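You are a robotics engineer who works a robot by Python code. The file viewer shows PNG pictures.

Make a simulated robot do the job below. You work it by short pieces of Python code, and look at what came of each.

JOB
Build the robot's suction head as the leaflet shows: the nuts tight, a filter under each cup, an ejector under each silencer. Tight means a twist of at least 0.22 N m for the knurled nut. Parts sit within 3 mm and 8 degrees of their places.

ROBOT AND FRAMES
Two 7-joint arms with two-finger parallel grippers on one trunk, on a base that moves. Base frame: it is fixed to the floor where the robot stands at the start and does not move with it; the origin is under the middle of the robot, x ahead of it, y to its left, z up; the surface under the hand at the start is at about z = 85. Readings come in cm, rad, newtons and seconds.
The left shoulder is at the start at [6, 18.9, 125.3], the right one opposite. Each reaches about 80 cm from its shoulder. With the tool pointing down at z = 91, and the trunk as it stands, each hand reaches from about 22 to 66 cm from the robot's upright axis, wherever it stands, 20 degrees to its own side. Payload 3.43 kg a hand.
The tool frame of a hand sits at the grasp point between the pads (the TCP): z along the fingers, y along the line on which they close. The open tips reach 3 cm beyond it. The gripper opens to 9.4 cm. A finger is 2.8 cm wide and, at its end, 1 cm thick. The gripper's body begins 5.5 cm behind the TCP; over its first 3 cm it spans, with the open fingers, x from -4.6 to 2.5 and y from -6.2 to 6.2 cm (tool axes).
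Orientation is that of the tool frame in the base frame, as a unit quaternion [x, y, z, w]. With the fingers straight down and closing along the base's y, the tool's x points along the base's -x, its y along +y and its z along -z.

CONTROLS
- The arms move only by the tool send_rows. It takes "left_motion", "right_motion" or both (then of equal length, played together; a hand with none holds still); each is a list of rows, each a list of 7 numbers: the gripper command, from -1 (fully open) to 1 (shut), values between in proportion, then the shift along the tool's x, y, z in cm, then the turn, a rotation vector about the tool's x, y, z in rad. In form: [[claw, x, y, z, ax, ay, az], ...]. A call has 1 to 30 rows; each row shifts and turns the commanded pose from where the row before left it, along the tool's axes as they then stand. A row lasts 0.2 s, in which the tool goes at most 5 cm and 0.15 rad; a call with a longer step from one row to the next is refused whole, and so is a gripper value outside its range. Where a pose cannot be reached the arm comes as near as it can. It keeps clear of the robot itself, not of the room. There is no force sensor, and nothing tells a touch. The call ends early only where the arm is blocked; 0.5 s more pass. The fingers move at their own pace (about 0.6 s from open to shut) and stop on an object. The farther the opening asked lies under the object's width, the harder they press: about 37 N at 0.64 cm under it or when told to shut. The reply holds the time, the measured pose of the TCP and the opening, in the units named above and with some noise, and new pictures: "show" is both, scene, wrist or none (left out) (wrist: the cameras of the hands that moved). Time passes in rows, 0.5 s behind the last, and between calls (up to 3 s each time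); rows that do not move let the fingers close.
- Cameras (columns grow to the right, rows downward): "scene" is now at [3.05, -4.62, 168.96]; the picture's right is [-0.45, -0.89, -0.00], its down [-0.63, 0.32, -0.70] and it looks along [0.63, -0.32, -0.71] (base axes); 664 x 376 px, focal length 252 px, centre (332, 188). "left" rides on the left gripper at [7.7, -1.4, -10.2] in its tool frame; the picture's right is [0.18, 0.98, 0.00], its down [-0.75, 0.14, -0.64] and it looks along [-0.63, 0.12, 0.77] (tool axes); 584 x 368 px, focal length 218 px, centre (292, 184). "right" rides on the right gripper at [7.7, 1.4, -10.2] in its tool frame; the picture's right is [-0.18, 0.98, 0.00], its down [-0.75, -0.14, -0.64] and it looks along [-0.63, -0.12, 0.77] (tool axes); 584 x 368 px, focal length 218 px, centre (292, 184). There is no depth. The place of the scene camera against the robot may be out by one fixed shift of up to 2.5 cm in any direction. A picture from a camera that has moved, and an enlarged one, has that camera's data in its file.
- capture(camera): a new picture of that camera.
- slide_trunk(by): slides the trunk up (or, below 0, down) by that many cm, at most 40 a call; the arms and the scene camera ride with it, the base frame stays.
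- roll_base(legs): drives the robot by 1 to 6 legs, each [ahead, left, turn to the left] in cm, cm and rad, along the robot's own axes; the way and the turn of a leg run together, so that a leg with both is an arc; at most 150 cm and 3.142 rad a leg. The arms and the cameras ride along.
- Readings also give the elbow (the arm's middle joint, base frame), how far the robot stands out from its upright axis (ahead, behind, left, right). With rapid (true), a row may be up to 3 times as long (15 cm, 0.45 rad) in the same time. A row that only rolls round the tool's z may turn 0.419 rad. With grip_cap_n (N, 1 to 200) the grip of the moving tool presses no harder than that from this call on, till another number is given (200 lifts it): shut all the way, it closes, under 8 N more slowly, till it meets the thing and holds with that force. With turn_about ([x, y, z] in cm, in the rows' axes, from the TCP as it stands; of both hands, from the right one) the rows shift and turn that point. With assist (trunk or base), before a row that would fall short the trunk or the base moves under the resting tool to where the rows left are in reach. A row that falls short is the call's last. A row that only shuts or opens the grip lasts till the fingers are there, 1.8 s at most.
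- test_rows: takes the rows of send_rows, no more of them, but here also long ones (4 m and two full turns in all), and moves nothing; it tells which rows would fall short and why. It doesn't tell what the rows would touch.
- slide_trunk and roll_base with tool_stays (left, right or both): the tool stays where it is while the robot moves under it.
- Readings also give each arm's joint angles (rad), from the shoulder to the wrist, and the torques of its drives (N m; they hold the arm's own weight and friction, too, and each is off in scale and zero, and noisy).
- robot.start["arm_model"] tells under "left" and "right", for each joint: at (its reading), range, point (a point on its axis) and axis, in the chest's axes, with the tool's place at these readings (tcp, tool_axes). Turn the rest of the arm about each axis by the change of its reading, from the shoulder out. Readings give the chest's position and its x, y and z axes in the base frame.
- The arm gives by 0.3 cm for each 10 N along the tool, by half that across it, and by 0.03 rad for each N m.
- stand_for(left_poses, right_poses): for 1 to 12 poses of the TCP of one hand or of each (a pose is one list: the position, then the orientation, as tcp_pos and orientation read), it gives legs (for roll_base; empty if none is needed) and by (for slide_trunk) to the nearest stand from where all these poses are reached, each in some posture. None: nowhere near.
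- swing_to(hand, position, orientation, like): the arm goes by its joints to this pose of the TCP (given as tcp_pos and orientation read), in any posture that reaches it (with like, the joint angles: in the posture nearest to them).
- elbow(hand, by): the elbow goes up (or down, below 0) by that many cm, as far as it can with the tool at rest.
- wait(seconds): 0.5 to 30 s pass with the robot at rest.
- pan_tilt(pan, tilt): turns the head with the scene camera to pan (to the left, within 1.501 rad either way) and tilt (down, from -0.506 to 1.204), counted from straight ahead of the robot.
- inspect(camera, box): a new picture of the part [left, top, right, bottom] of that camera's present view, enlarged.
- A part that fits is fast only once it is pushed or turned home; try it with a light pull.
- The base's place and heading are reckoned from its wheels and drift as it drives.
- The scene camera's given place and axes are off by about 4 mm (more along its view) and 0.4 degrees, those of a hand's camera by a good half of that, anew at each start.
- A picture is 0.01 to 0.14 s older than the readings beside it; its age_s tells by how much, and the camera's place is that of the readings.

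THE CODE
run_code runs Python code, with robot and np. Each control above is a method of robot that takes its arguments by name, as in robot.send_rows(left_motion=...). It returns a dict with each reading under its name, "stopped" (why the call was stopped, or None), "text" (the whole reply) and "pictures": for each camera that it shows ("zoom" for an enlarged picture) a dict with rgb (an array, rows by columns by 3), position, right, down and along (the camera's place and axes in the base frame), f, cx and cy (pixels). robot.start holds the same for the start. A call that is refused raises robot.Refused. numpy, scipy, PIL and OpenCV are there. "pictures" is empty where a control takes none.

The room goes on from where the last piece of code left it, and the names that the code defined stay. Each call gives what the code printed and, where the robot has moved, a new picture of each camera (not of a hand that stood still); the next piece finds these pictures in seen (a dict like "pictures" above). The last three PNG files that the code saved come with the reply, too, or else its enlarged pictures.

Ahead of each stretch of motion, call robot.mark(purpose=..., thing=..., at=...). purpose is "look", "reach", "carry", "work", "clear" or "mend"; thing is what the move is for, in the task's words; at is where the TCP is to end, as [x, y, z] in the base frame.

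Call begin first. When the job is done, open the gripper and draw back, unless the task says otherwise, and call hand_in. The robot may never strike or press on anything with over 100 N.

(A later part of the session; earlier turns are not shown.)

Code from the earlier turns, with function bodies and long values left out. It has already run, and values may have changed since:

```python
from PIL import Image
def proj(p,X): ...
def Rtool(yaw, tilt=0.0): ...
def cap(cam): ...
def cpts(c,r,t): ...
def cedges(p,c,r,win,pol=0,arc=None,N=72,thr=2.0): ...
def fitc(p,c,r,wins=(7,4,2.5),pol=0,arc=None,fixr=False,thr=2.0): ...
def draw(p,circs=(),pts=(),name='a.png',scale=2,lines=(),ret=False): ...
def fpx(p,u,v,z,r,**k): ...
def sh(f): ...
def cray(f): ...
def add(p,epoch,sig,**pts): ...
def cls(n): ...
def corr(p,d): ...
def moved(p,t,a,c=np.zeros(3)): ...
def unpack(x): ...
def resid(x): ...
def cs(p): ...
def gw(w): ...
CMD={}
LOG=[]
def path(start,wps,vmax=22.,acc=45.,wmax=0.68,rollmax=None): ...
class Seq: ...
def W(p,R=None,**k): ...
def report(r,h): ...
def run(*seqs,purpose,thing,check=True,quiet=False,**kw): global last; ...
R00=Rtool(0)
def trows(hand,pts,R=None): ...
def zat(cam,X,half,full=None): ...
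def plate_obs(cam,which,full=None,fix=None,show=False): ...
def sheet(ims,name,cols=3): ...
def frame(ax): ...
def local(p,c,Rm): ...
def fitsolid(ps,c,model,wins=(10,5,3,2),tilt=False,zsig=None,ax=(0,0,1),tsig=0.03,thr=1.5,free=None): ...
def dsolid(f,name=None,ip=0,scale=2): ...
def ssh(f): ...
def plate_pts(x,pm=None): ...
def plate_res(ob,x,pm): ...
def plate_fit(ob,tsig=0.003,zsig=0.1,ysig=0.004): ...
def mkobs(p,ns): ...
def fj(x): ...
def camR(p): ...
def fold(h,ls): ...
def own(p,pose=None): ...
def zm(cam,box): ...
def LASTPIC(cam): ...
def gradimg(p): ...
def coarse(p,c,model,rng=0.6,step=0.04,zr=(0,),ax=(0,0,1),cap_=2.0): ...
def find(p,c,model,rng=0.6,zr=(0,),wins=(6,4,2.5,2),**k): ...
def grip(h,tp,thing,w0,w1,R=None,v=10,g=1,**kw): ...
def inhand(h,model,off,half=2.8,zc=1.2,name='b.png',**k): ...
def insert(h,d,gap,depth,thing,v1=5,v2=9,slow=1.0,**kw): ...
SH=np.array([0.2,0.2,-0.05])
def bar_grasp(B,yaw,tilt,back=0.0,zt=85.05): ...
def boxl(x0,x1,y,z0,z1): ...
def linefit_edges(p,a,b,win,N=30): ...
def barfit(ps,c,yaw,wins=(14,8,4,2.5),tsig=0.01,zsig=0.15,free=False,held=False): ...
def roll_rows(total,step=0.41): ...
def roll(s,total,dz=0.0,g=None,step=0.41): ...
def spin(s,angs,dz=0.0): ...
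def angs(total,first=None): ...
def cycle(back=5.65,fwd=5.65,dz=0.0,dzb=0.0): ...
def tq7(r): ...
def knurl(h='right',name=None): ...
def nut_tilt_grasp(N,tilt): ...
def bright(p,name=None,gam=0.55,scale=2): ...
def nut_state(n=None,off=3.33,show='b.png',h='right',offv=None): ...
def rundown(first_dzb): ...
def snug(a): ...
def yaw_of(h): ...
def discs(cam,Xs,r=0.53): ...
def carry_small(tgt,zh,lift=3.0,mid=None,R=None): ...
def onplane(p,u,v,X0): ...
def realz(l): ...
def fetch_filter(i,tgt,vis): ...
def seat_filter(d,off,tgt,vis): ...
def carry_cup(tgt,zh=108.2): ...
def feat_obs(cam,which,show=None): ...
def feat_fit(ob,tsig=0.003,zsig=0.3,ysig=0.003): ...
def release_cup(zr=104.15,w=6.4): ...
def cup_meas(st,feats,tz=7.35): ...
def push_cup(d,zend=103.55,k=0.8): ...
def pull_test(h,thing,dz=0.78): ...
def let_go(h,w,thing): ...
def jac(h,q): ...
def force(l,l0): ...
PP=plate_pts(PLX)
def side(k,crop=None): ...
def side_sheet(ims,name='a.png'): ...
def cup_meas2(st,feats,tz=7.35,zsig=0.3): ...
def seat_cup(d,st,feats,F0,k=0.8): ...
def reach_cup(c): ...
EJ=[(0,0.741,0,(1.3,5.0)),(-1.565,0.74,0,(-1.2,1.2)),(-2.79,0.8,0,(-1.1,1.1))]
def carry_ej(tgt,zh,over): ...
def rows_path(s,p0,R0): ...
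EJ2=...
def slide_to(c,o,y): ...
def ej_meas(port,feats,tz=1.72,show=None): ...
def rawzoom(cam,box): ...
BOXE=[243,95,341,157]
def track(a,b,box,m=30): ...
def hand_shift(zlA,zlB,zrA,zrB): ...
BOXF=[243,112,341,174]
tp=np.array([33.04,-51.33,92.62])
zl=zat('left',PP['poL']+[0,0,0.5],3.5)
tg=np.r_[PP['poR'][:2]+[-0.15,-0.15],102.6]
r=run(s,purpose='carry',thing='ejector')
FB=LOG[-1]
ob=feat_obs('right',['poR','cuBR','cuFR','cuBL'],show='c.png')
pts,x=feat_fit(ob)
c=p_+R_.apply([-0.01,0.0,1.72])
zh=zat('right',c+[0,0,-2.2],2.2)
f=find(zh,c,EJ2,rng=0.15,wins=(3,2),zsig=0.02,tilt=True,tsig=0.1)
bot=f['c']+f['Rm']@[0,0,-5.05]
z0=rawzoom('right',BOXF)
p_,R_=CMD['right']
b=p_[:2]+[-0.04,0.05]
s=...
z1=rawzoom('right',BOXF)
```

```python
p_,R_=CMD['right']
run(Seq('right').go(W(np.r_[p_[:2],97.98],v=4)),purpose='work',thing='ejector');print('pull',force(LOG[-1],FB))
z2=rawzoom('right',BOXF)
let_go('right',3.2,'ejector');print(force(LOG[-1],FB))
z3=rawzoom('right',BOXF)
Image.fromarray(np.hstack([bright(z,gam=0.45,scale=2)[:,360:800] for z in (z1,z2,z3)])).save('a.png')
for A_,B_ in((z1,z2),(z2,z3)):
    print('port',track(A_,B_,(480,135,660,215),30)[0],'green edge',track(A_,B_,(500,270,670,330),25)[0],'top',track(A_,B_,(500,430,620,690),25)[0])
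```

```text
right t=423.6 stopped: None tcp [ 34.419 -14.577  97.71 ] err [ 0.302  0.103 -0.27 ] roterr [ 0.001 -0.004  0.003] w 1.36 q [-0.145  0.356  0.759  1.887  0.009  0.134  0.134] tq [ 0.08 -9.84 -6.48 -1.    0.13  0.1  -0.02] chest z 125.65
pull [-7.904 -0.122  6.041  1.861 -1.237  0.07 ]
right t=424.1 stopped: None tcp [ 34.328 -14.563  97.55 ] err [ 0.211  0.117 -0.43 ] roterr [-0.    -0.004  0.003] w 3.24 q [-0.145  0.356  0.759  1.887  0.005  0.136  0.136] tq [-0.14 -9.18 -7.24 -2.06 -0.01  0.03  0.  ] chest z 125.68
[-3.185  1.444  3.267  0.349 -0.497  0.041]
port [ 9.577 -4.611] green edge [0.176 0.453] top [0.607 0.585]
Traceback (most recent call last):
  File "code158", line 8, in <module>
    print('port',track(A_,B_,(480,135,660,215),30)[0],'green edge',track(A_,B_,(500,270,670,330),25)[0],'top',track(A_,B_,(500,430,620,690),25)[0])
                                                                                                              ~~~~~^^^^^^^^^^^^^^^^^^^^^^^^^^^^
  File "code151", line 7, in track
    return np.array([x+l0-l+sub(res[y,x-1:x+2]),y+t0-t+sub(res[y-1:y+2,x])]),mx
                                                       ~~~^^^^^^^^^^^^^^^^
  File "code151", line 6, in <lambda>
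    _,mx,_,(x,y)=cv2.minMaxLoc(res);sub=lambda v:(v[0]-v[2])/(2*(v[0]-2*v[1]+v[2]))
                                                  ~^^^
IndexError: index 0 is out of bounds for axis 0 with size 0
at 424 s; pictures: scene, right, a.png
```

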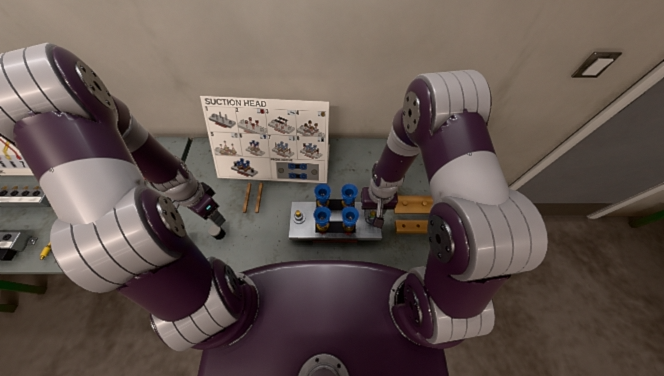

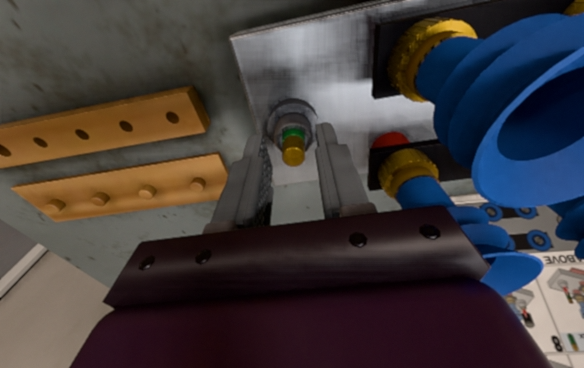

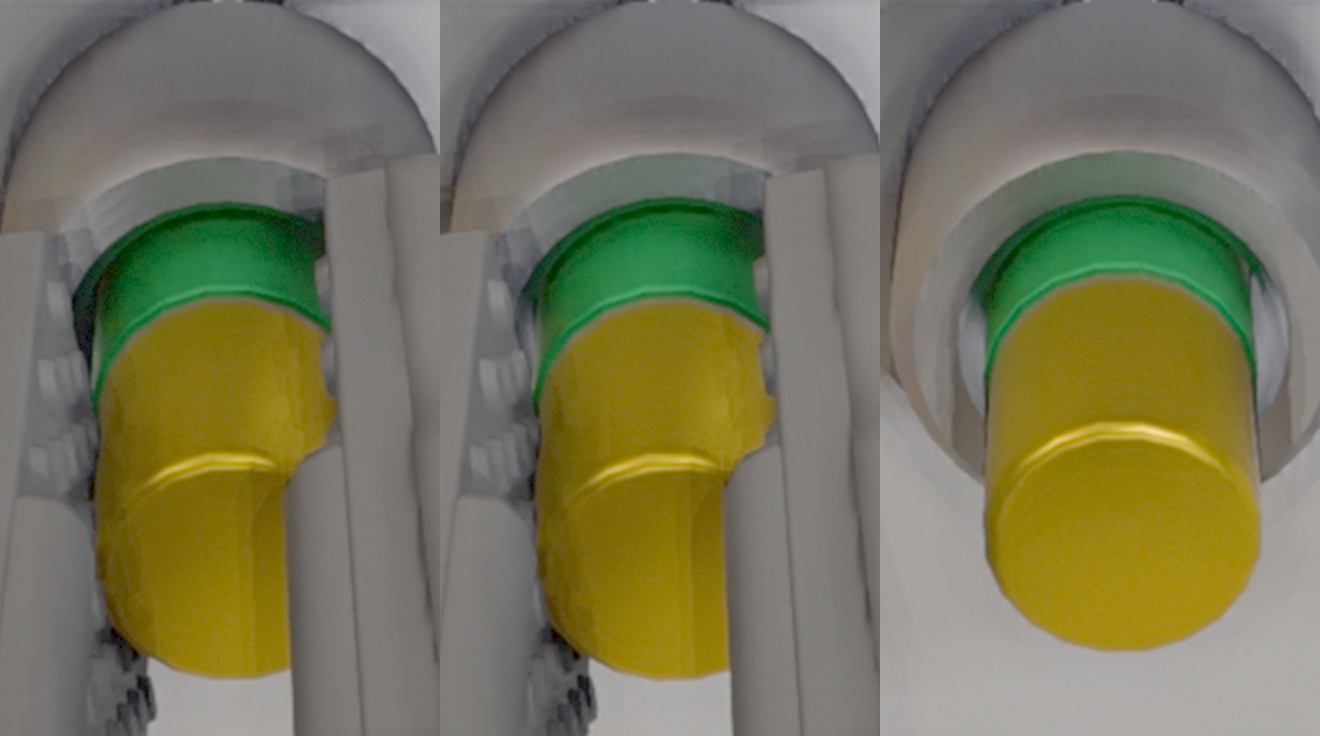

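```python
pl=cap('left');bright(pl,'c.png',gam=0.7)
ZS=zat('left',np.array([30.9,36.35,88]),4);bright(ZS,'a.png')
ZS1=zat('left',np.array([26.9,46.6,88]),4);bright(ZS1,'b.png')
def campix(h,p,R,X):
    o=np.array([7.7,1.4 if h=='right' else -1.4,-10.2]);sg=1 if h=='right' else -1
    A=np.array([[-0.18*sg,0.98,0],[-0.75,-0.14*sg,-0.64],[-0.63,-0.12*sg,0.77]]);v=A@(R.inv().apply(X-p)-o);return np.array([292+218*v[0]/v[2],184+218*v[1]/v[2]])
for p,y in [((31,-35,104),0.3),((31,-35,104),0.5),((33,-35,104),0.4),((33,-35,104),0.6),((34,-36,103),0.7)]:
    print(p,y,campix('right',np.array(p,float),Rtool(y),np.array([34.3,-14.6,92.3])),campix('right',np.array(p,float),Rtool(y),np.array([34.3,-14.6,97])))
```

```text
(31, -35, 104) 0.3 [461.725 151.863] [489.868 176.579]
(31, -35, 104) 0.5 [434.861 177.574] [456.146 203.613]
(33, -35, 104) 0.4 [459.714 151.887] [487.52  176.604]
(33, -35, 104) 0.6 [433.213 177.31 ] [454.275 203.338]
(34, -36, 103) 0.7 [435.156 190.558] [456.405 218.426]
at 424 s; pictures: c.png, a.png, b.png
```

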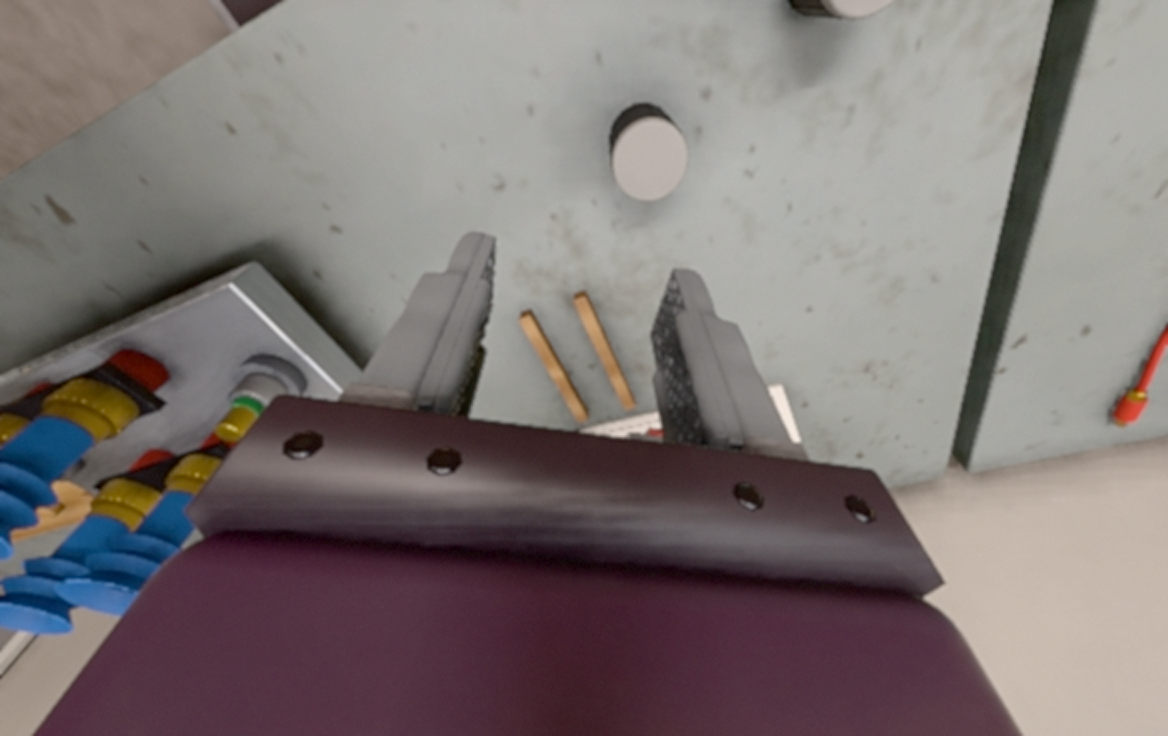

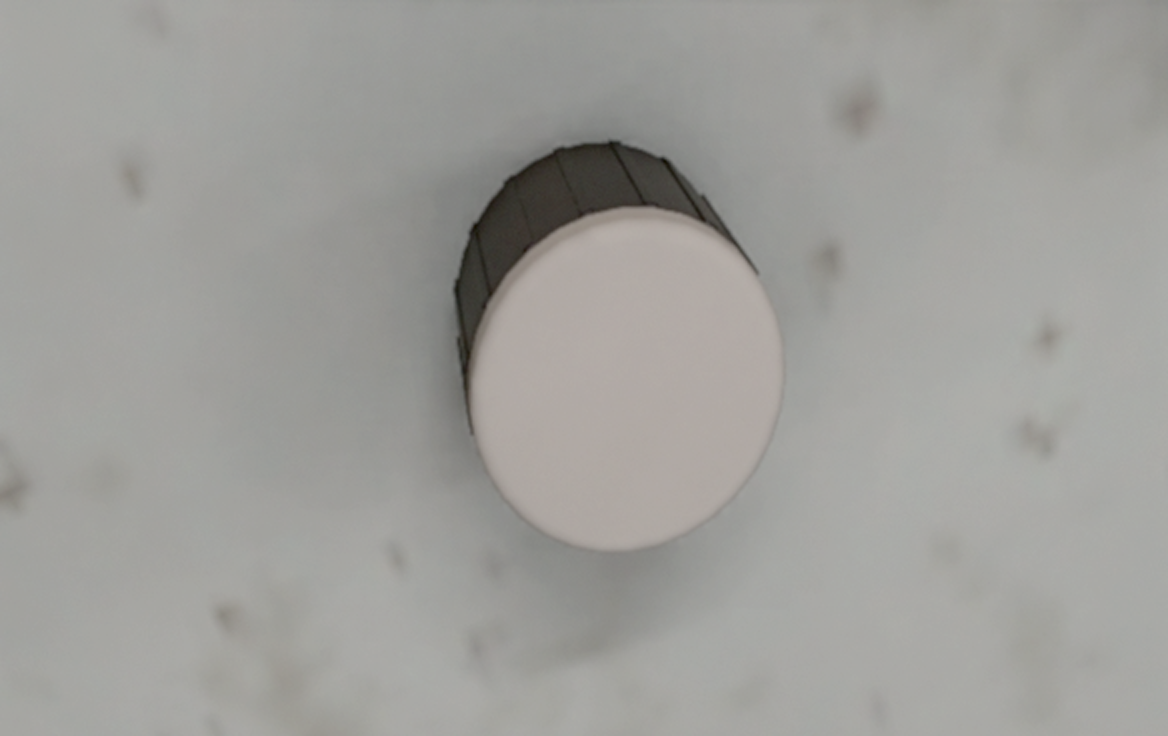

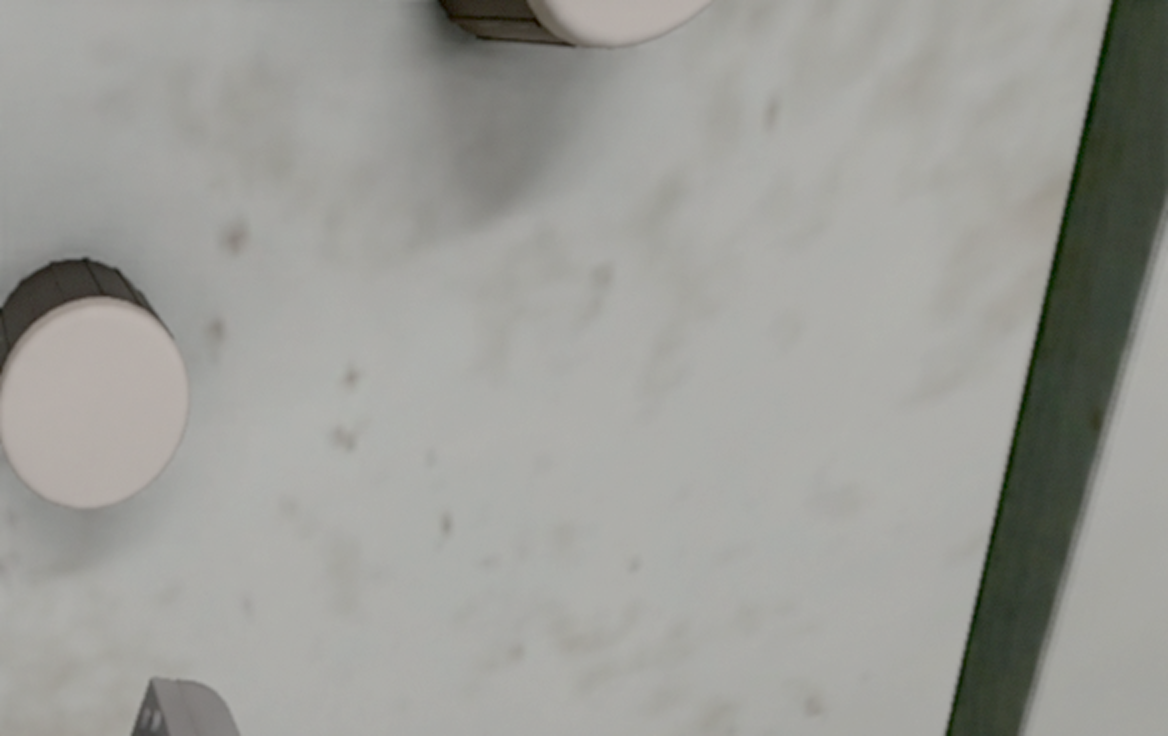

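```python
md=[(0,2.0,0,(-1.1,1.1)),(4.2,2.0,0,(-1.1,1.1)),(4.7,2.0,0,(1.7,4.6))]
X=np.array([30.9,36.35,85.05]);c1,sc=coarse(ZS,X,md[:1],0.6)
f=fitsolid(ZS,X,md,wins=(12,8,4,2.5),zsig=0.01,free=[(1,0),(2,0),(0,1),(2,1)]);print(ssh(f),np.round(np.array([m[:2] for m in f['model']],float),3).tolist());dsolid(f,'a.png')
sc_=cap('scene');
for X in ([30.9,36.35,87],[26.9,46.6,87]): print(proj(sc_,np.array(X)))
zs=zat('scene',np.array([29,41,87]),9);bright(zs,'b.png',gam=0.7)
print(SH)
```

```text
[30.895 36.724 85.049] axis [ 0. -0.  1.] 26/26:0.54 25/26:0.56 34/34:0.25 [[0.0, 1.934], [4.602, 2.0], [4.725, 1.846]]
[223.28  231.775]
[189.114 243.55 ]
[ 0.2   0.2  -0.05]
at 424 s; pictures: a.png, b.png
```

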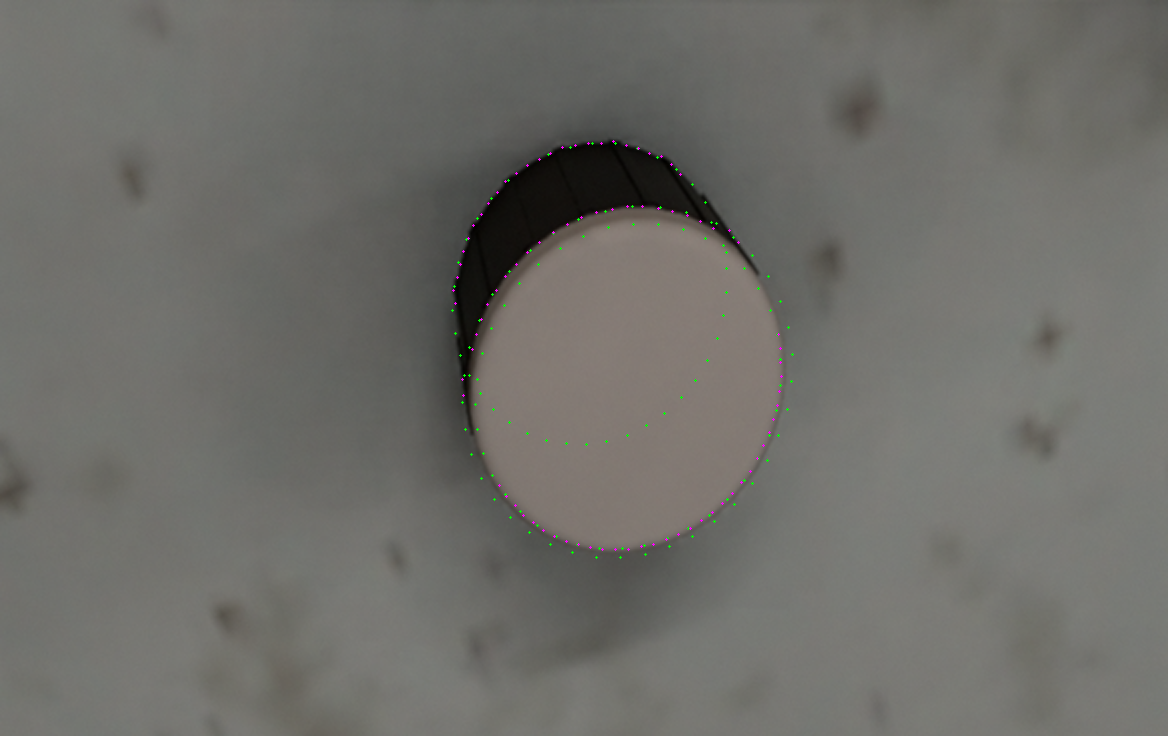

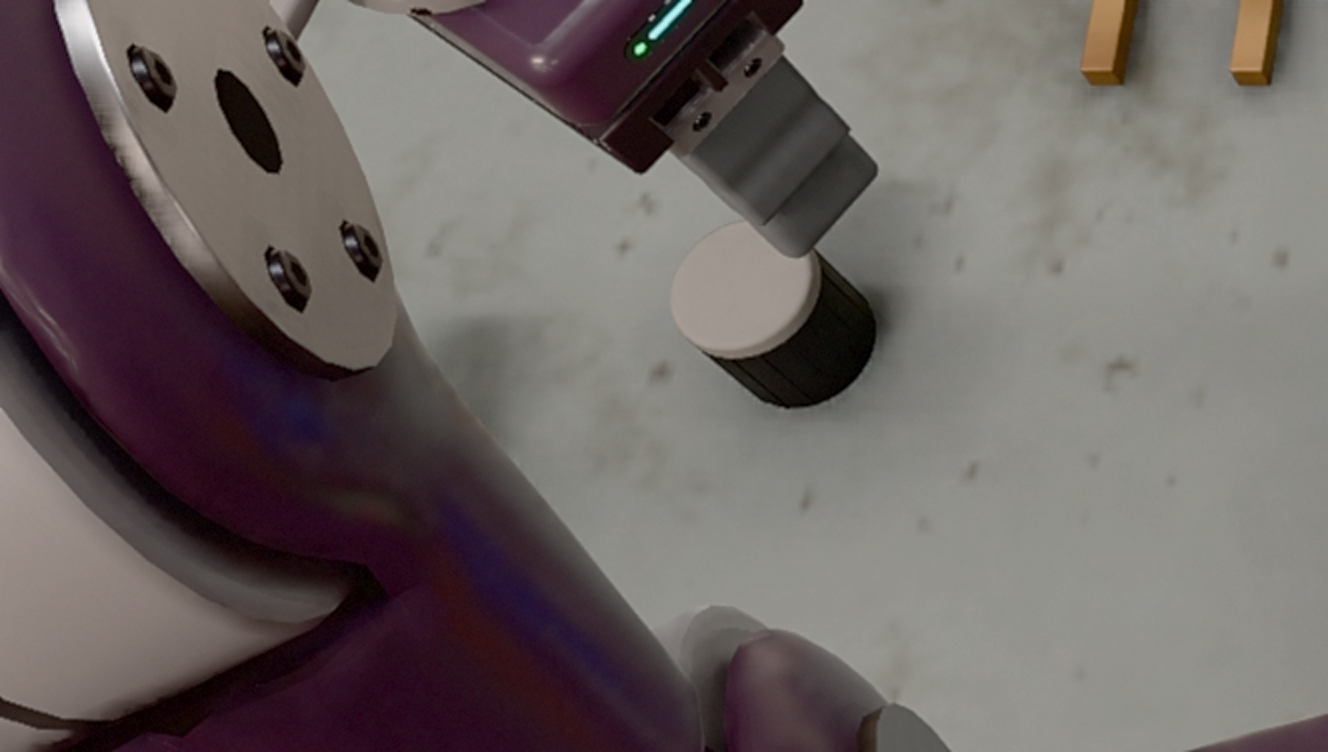

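```python
p_,R_=CMD['right']
s=Seq('right').go(W(p_+[0,0,5.5],b=2.5,v=14),W([32,-36,104],Rtool(0.3)))
r=run(s,purpose='clear',thing='ejector')
zr=zat('right',PP['poR']+[0,0,0],3.5);bright(zr,'c.png')
tp=np.array([30.87,36.68,90.5])
s=Seq('left').go(W(tp+[0,0,5.5],R00,b=2,v=16),W(tp,v=10)).hold(1).hold(1,g=1)
print(rows_path(s,*CMD['left']).round(1))
r=run(s,purpose='reach',thing='silencer',grip_cap_n=200)
p_,R_=CMD['left'];ZS2=zat('left',p_+[0,0,-2.5],3.4);bright(ZS2,'a.png')
```

```text
right t=426.8 stopped: None tcp [ 32.155 -35.999 103.67 ] err [ 0.155  0.001 -0.33 ] roterr [ 0.    -0.004 -0.001] w 3.24 q [ 0.585  0.257  0.639  1.892  0.01   0.349 -0.892] tq [  0.37 -10.    -7.74  -2.47  -0.03  -0.06   0.09] chest z 125.71
[[ 30.9  33.2 102.7  -0.2]
 [ 30.9  33.7 101.7  -0.2]
 [ 30.9  34.3 100.5  -0.2]
 [ 30.9  34.9  99.3  -0.2]
 [ 30.9  35.5  98.2  -0.2]
 [ 30.9  36.2  96.8  -0.2]
 [ 30.9  36.6  95.2  -0.2]
 [ 30.9  36.7  93.2  -0.2]
 [ 30.9  36.7  91.3  -0.2]
 [ 30.9  36.7  90.5  -0.2]
 [ 30.9  36.7  90.5  -0.2]
 [ 30.9  36.7  90.5   1. ]]
left t=429.9 stopped: None tcp [30.955 36.536 90.49 ] err [ 0.085 -0.144 -0.01 ] roterr [-0.004 -0.001  0.001] w 3.63 q [ 0.621  0.686  0.667  1.761  0.155  0.028 -0.775] tq [-0.33 -9.3  -5.08 -1.02 -0.09 -0.05  0.12] chest z 125.62
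at 430 s; pictures: scene, right, left, c.png, a.png
```

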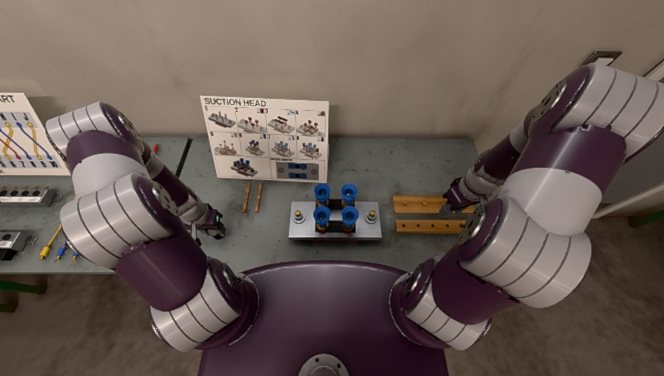

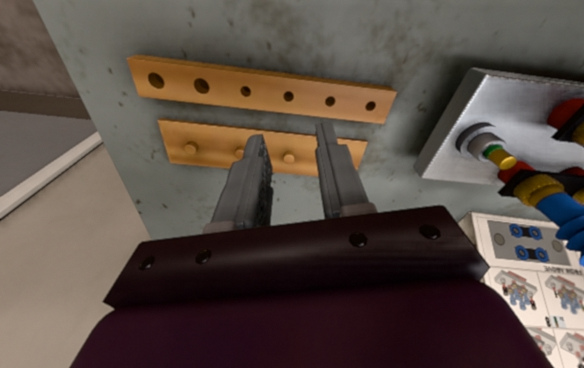

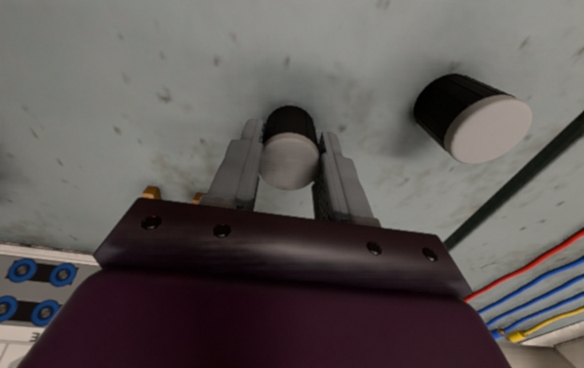

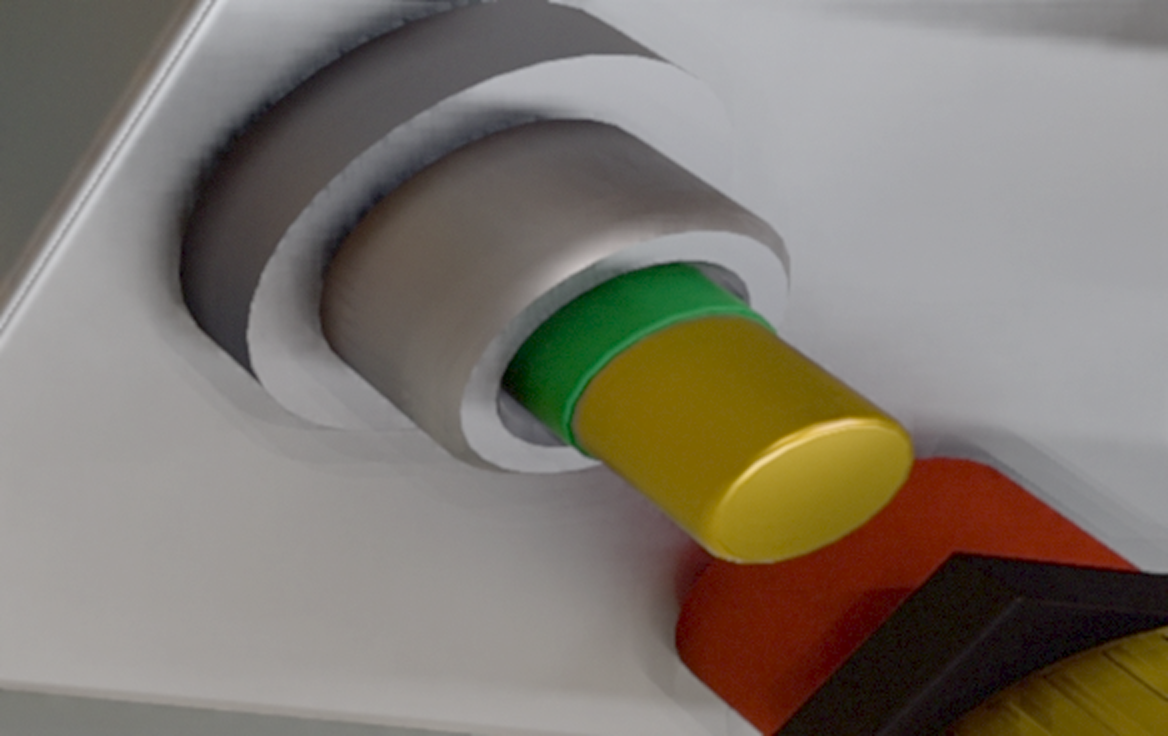

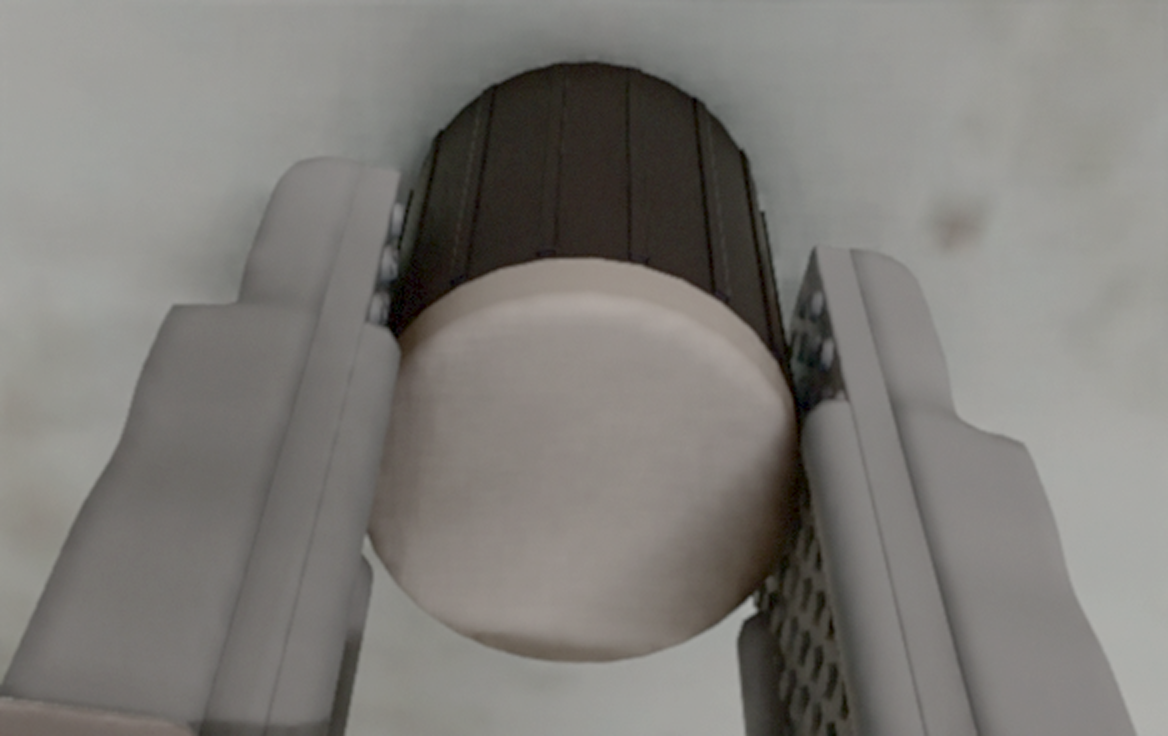

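```python
md=[(0,1.9,0,(-1.1,1.1)),(4.25,1.9,0,(-1.0,1.0)),(4.75,1.88,0,(2.0,4.3))]
f=fitsolid(ZS2,np.array([30.87,36.68,85.05]),md,wins=(10,6,4,2.5),zsig=0.01,free=[(1,0),(2,0),(0,1),(1,1),(2,1)]);print(ssh(f),np.round(np.array([m[:2] for m in f['model']],float),3).tolist());dsolid(f,'a.png')
f=fitsolid(ZS2,f['c'],md,wins=(10,6,4,2.5),zsig=0.01,free=[(1,0),(2,0)]);print(ssh(f),np.round(np.array([m[:2] for m in f['model']],float),3).tolist())
Z1=zat('left',np.array([26.9,46.8,87.6]),3.5)
f1=fitsolid(Z1,np.array([26.9,46.85,85.05]),md,wins=(14,10,6,4,2.5),zsig=0.01,free=[(1,0),(2,0)]);print(ssh(f1),np.round(np.array([m[:2] for m in f1['model']],float),3).tolist());dsolid(f1,'b.png')
f1=fitsolid(Z1,f1['c'],f1['model'],wins=(4,2.5),zsig=0.01,free=[(1,0),(2,0),(0,1),(1,1),(2,1)]);print(ssh(f1),np.round(np.array([m[:2] for m in f1['model']],float),3).tolist())
```

```text
[30.972 36.679 85.05 ] axis [ 0. -0.  1.] 26/26:0.41 23/24:0.16 26/26:0.41 [[0.0, 1.923], [4.304, 1.921], [4.903, 1.899]]
[30.945 36.674 85.052] axis [ 0. -0.  1.] 25/26:0.41 23/24:0.19 26/27:0.35 [[0.0, 1.9], [4.31, 1.9], [4.954, 1.88]]
[26.893 46.916 85.051] axis [ 0. -0.  1.] 26/26:0.24 24/24:0.13 24/27:0.40 [[0.0, 1.9], [4.279, 1.9], [4.938, 1.88]]
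[26.897 46.942 85.051] axis [-0.  0.  1.] 26/26:0.20 24/24:0.14 27/27:0.31 [[0.0, 1.923], [4.275, 1.92], [4.97, 1.82]]
at 430 s; pictures: a.png, b.png
```

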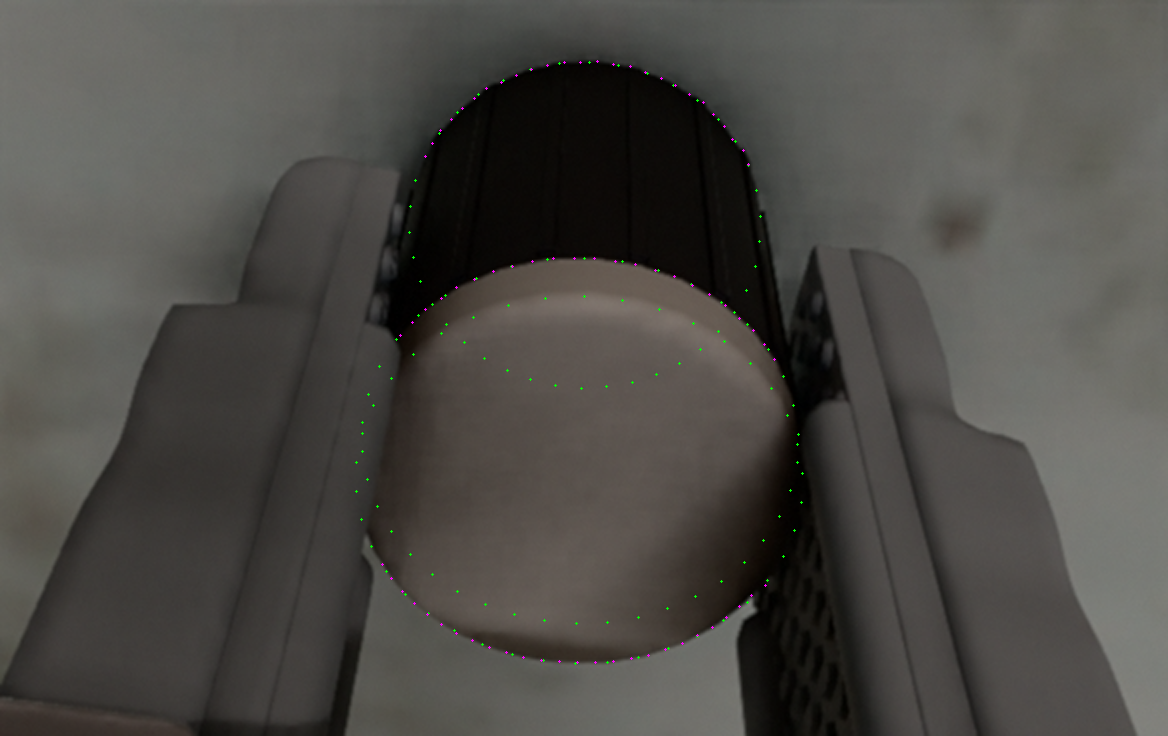

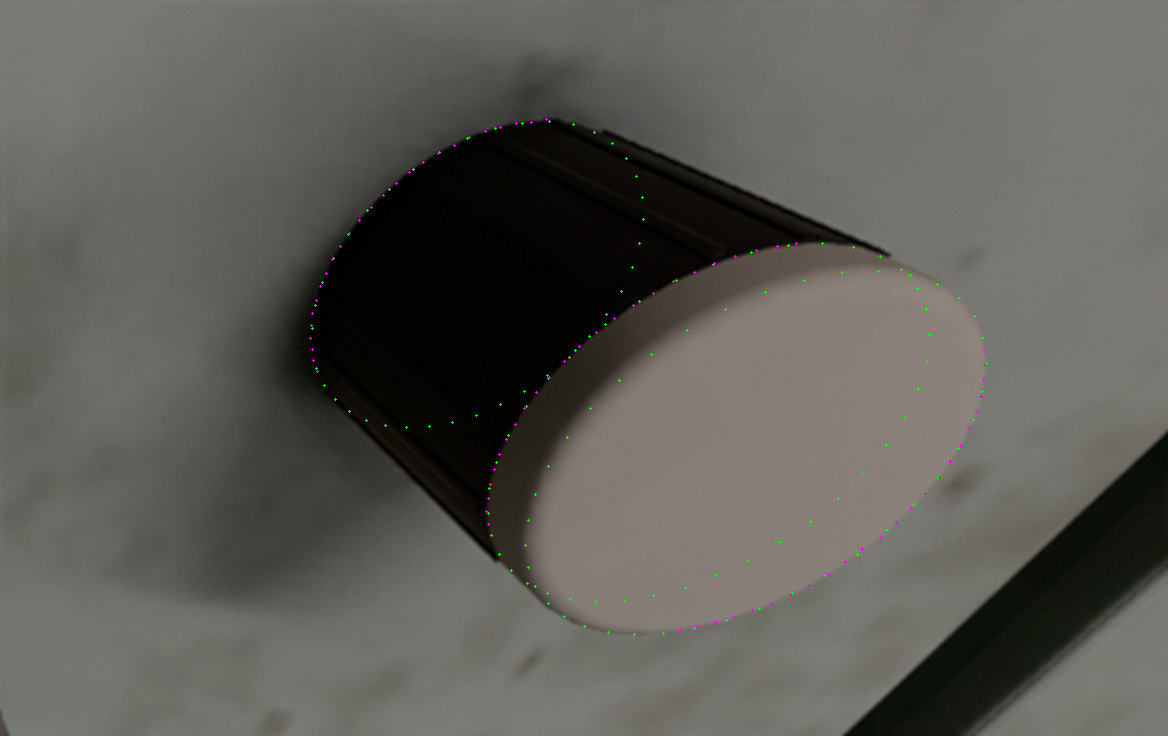

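```python
SIL=[(0,1.923,0,(-1.1,1.1)),(4.29,1.92,0,(-1.0,1.0)),(4.91,1.89,0,(2.0,4.3))]
SIL1=f1['c'].copy()
# port outline from the right camera's side view
zr=zat('right',PP['poR']+[0,0,-0.8],3.5)
mdp=[(0,0.953,0,(-1.5,1.5)),(0,1.25,0,(-2,2)),(-1.8,1.35,0,(-1.3,1.3)),(-1.8,1.93,0,(-1.6,1.6)),(-3.0,1.93,0,(-1.2,1.2))]
c1,sc=coarse(zr,PP['poR']+[-0.1,0,0.15],mdp[:2],0.5)
fp=fitsolid(zr,c1,mdp,wins=(10,6,4,2.5),zsig=0.05,free=[(2,0),(2,1),(3,0),(3,1),(4,0),(4,1)]);print(ssh(fp),np.round(np.array([m[:2] for m in fp['model']],float),3).tolist());dsolid(fp,'c.png')
p_,R_=CMD['left'];tg=np.r_[PP['poR'][:2]+[-0.15,0.1],103.0]
s=Seq('left').go(W(p_+[0,0,6],b=3,v=14),W([33.0,14,110.3],b=7),W(np.r_[tg[0],tg[1]+1.5,110.3],b=2.2),W(tg+[0,0,3],b=2),W(tg,v=8))
print(rows_path(s,p_,R_).round(1));print(s.test() if hasattr(s,'test') else '')
```

```text
[ 34.087 -14.621  94.196] axis [ 0. -0.  1.] 36/36:0.45 41/47:0.37 18/29:0.60 36/36:0.24 22/23:0.28 [[0.0, 0.953], [0.0, 1.25], [-1.922, 1.346], [-1.826, 1.993], [-3.006, 1.986]]
[[ 30.9  36.7  91.4   1. ]
 [ 30.9  36.7  93.8   1. ]
 [ 30.9  35.8  96.5   1. ]
 [ 31.2  32.8  98.9   1. ]
 [ 31.6  29.1 101.1   1. ]
 [ 31.9  25.4 103.4   1. ]
 [ 32.3  21.7 105.6   1. ]
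 [ 32.6  18.  107.8   1. ]
 [ 32.9  14.  109.3   1. ]
 [ 33.2   9.7 110.2   1. ]
 [ 33.4   5.4 110.3   1. ]
 [ 33.6   1.  110.3   1. ]
 [ 33.7  -3.3 110.3   1. ]
 [ 33.9  -7.6 110.3   1. ]
 [ 34.1 -11.9 110.1   1. ]
 [ 34.2 -14.  107.4   1. ]
 [ 34.2 -14.4 105.4   1. ]
 [ 34.2 -14.5 103.9   1. ]
 [ 34.2 -14.5 103.    1. ]]
(19, 'every row is in reach')
at 430 s; pictures: scene, c.png
```

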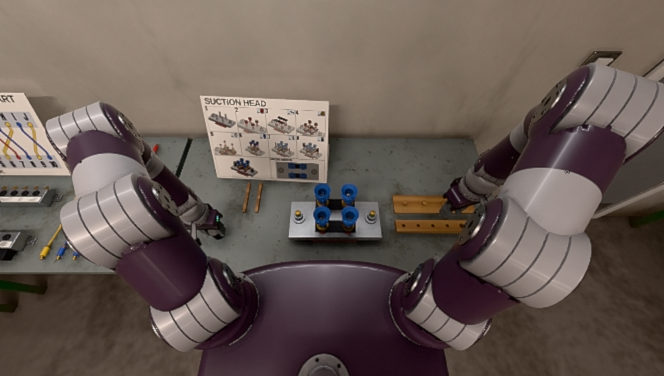

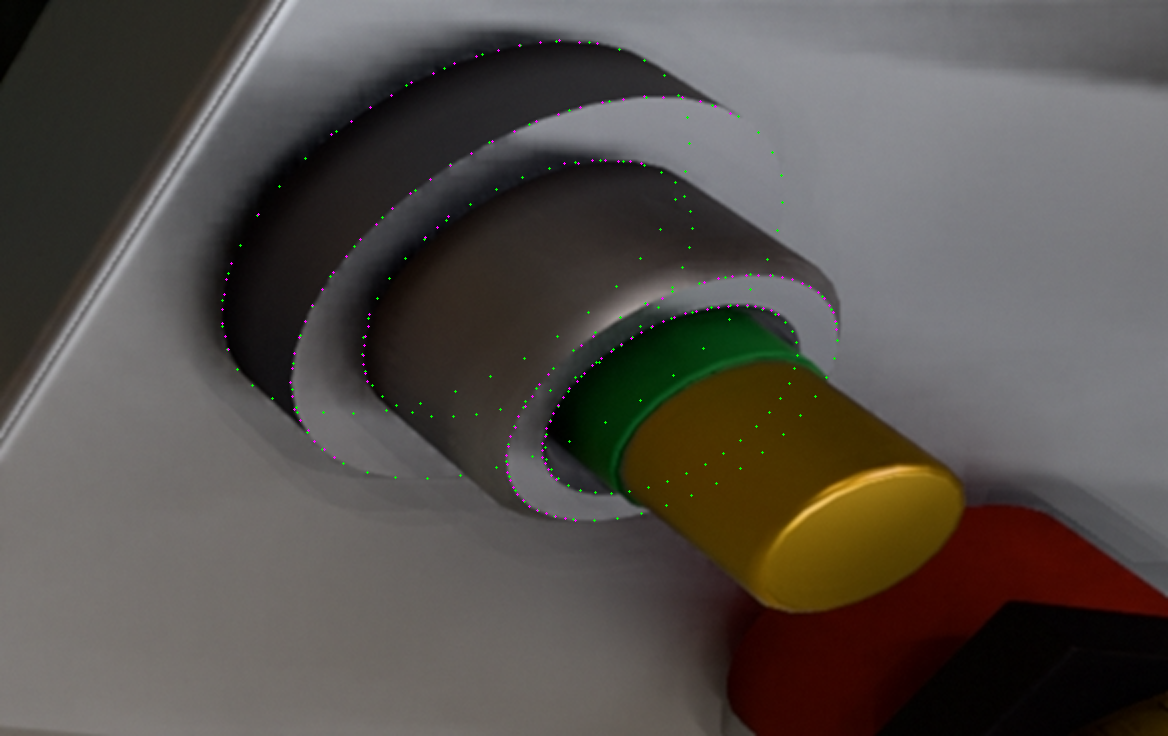

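```python
PORT=[(0,1.25,0,(-0.8,0.8)),(-1.82,1.99,0,(-1.6,1.6)),(-3.0,1.99,0,(-1.2,1.2)),(-1.82,1.37,0,(-1.2,1.2))]
r=run(s,purpose='carry',thing='silencer');FB=LOG[-1]
def sil_meas(port,feats,side_cam=True):
    ob=feat_obs('left',feats);pts,x=feat_fit(ob)
    p_,R_=CMD['left'];c=p_+R_.apply([-0.1,0,5.45]);zh=zat('left',c+[0,0,2.3],3.4)
    f=find(zh,c,SIL,rng=0.25,wins=(4,3,2),zsig=0.05,tilt=True,tsig=0.02);print('held',ssh(f),'tool',R_.inv().apply(f['c']-p_));dsolid(f,'a.png')
    zp=zat('left',pts[port]+[0,0,-1],2.5);fp=find(zp,pts[port],PORT,rng=0.3,wins=(4,3,2),zsig=0.05);print('port',ssh(fp),'from cups',pts[port]);dsolid(fp,'b.png')
    print('port - bottom',fp['c']-f['c']);return f,fp
f,fp=sil_meas('poR',['cuBR','cuFR','cuBL'])
zr=zat('right',PP['poR']+[0,0,2],4);bright(zr,'c.png')
```

```text
left t=434.7 stopped: None tcp [ 34.14  -14.513 103.11 ] err [-0.017 -0.034  0.11 ] roterr [-0.003  0.001  0.001] w 3.66 q [-0.869  0.723  0.265  1.567  0.005  0.581  0.866] tq [  0.27 -11.73  -6.77  -4.75  -0.01   0.     0.09] chest z 126.63
cuBR 0.58 [ 37.827  -6.965 102.15 ] r=1.288 rms=0.21 n=31 | [ 37.878  -7.006 103.025] r=2.469 rms=0.43 n=31 |  1
cuFR 1.00 [ 30.435  -6.965 102.15 ] r=1.300 rms=0.12 n=69 | [ 30.441  -6.964 103.025] r=2.445 rms=0.31 n=63 |  2
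cuBL 0.82 [ 37.866   0.836 102.15 ] r=1.306 rms=0.22 n=46 | [ 37.861   0.824 103.025] r=2.433 rms=0.34 n=59 |  2
plate [34.301 -2.803 98.237] [-0.708  1.504  5.932] mrad rms 0.61
held [ 34.276 -14.482  97.542] axis [ 0.002 -0.     1.   ] 26/26:0.47 24/24:0.15 27/27:0.36 sc0.99 tool [-0.12  -0.002  5.458]
port [ 34.295 -14.518  93.786] axis [-0.  0.  1.] 15/18:0.59 34/34:0.36 24/26:0.67 22/28:0.80 sc0.91 from cups [ 34.267 -14.597  93.819]
port - bottom [ 0.019 -0.036 -3.756]
at 435 s; pictures: scene, left, a.png, b.png, c.png
```

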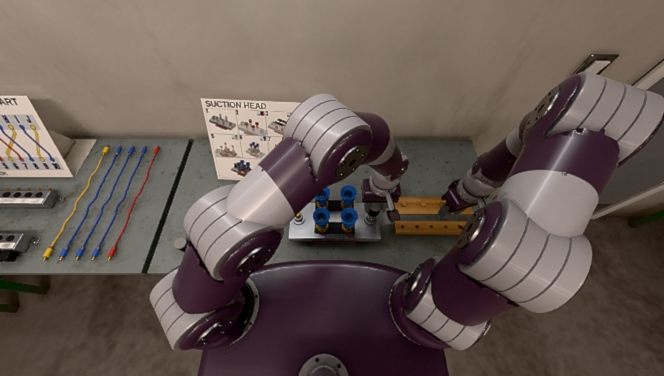

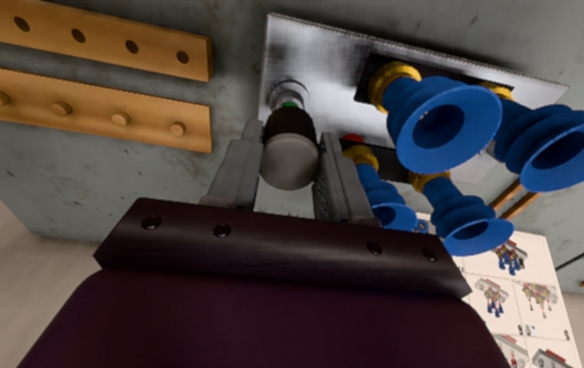

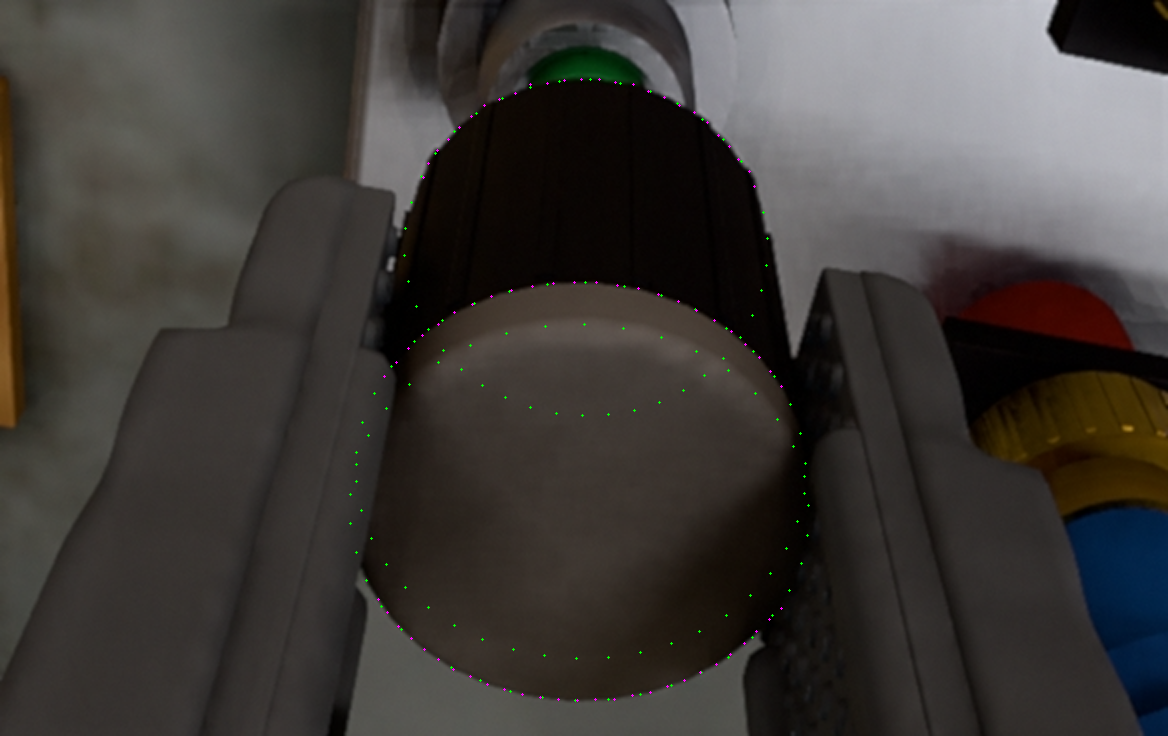

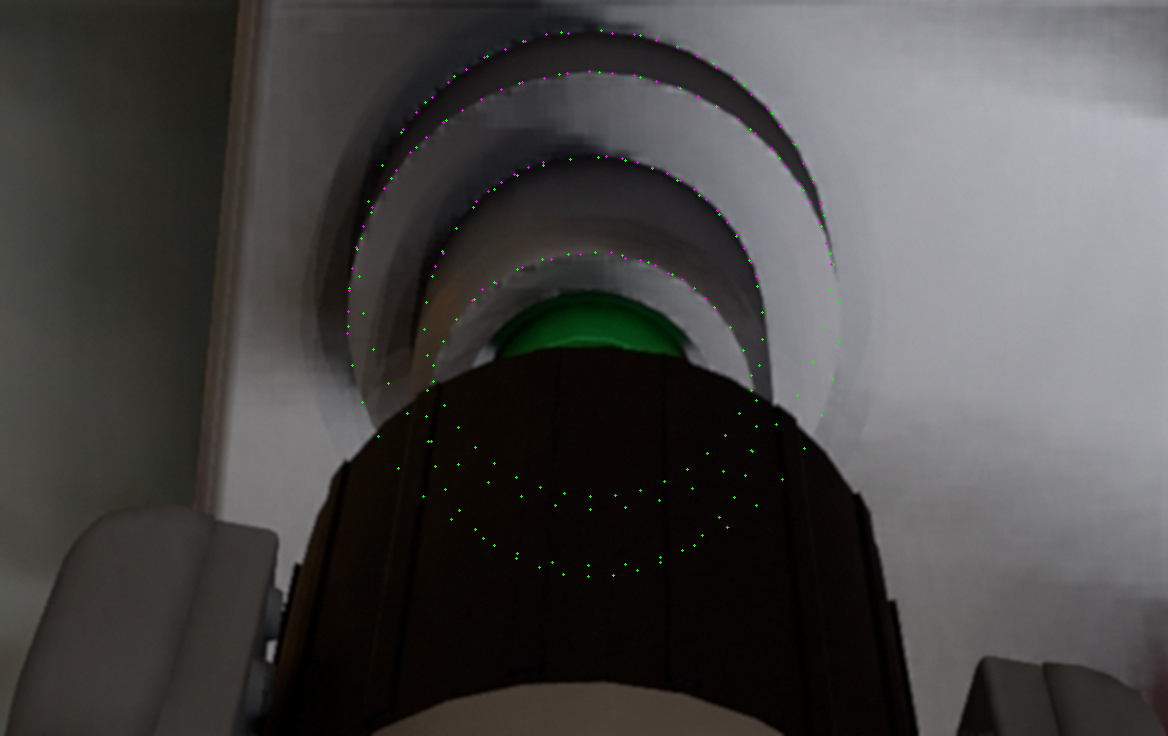

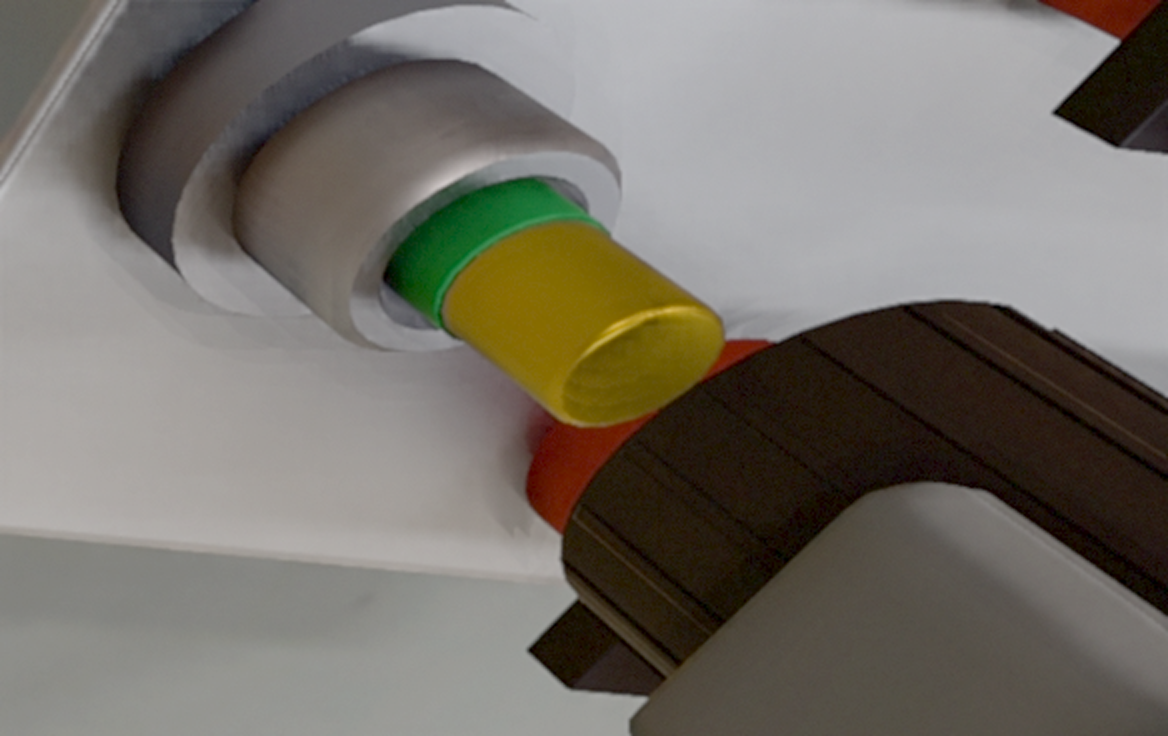

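```python
zr=zat('right',PP['poR']+[0,0,1.5],5)
mdp=[(0,0.953,0,(-1.5,1.5)),(0,1.25,0,(-2,2)),(-1.82,1.99,0,(-1.6,1.6)),(-3.0,1.99,0,(-1.2,1.2))]
fq=find(zr,np.array([34.087,-14.621,94.196]),mdp,rng=0.4,wins=(4,3,2),zsig=0.02)
fs=find(zr,fq['c']+[0,0,3.756],[(0,1.923,0,(-1.4,1.4))],rng=0.3,wins=(4,3,2),zsig=0.02);print(ssh(fq),ssh(fs),fq['c']-fs['c'])
dd=(fq['c']-fs['c'])[:2]
assert np.abs(dd).max()<0.15
p_,R_=CMD['left'];b=p_[:2]+0.5*(dd+np.array([0.02,-0.04]));ZSEAT=p_[2]-3.756-1.82
s=Seq('left').go(W(np.r_[b,p_[2]-1.0],b=0.3,v=7),W(np.r_[b,ZSEAT+2.3],v=7,b=0.1),W(np.r_[b,ZSEAT+0.5],v=4,b=0.1),W(np.r_[b,ZSEAT-0.7],v=3))
run(s,purpose='carry',thing='silencer');print('press',force(LOG[-1],FB),ZSEAT)
ZR1=zat('right',PP['poR']+[0,0,-1.2],3);bright(ZR1,'c.png')
p_,R_=CMD['left'];c=p_+R_.apply([-0.1,0,5.45]);zh=zat('left',c+[0,0,1.5],3.4)
f=find(zh,c,SIL,rng=0.25,zr=(0,0.1,0.2),wins=(4,3,2),zsig=0.2,tilt=True,tsig=0.02);print('held',ssh(f),'tool',R_.inv().apply(f['c']-p_));dsolid(f,'a.png')
```

```text
[ 34.076 -14.462  94.224] axis [0. 0. 1.] 34/34:0.26 43/47:0.59 31/32:0.44 26/27:0.41 sc0.90 [ 34.116 -14.076  97.975] axis [ 0. -0.  1.] 33/33:0.29 sc0.99 [-0.04  -0.386 -3.751]
Traceback (most recent call last):
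  File "code165", line 6, in <module>
    assert np.abs(dd).max()<0.15
           ^^^^^^^^^^^^^^^^^^^^^
AssertionError
at 435 s; pictures: 1042_zoom.png
```

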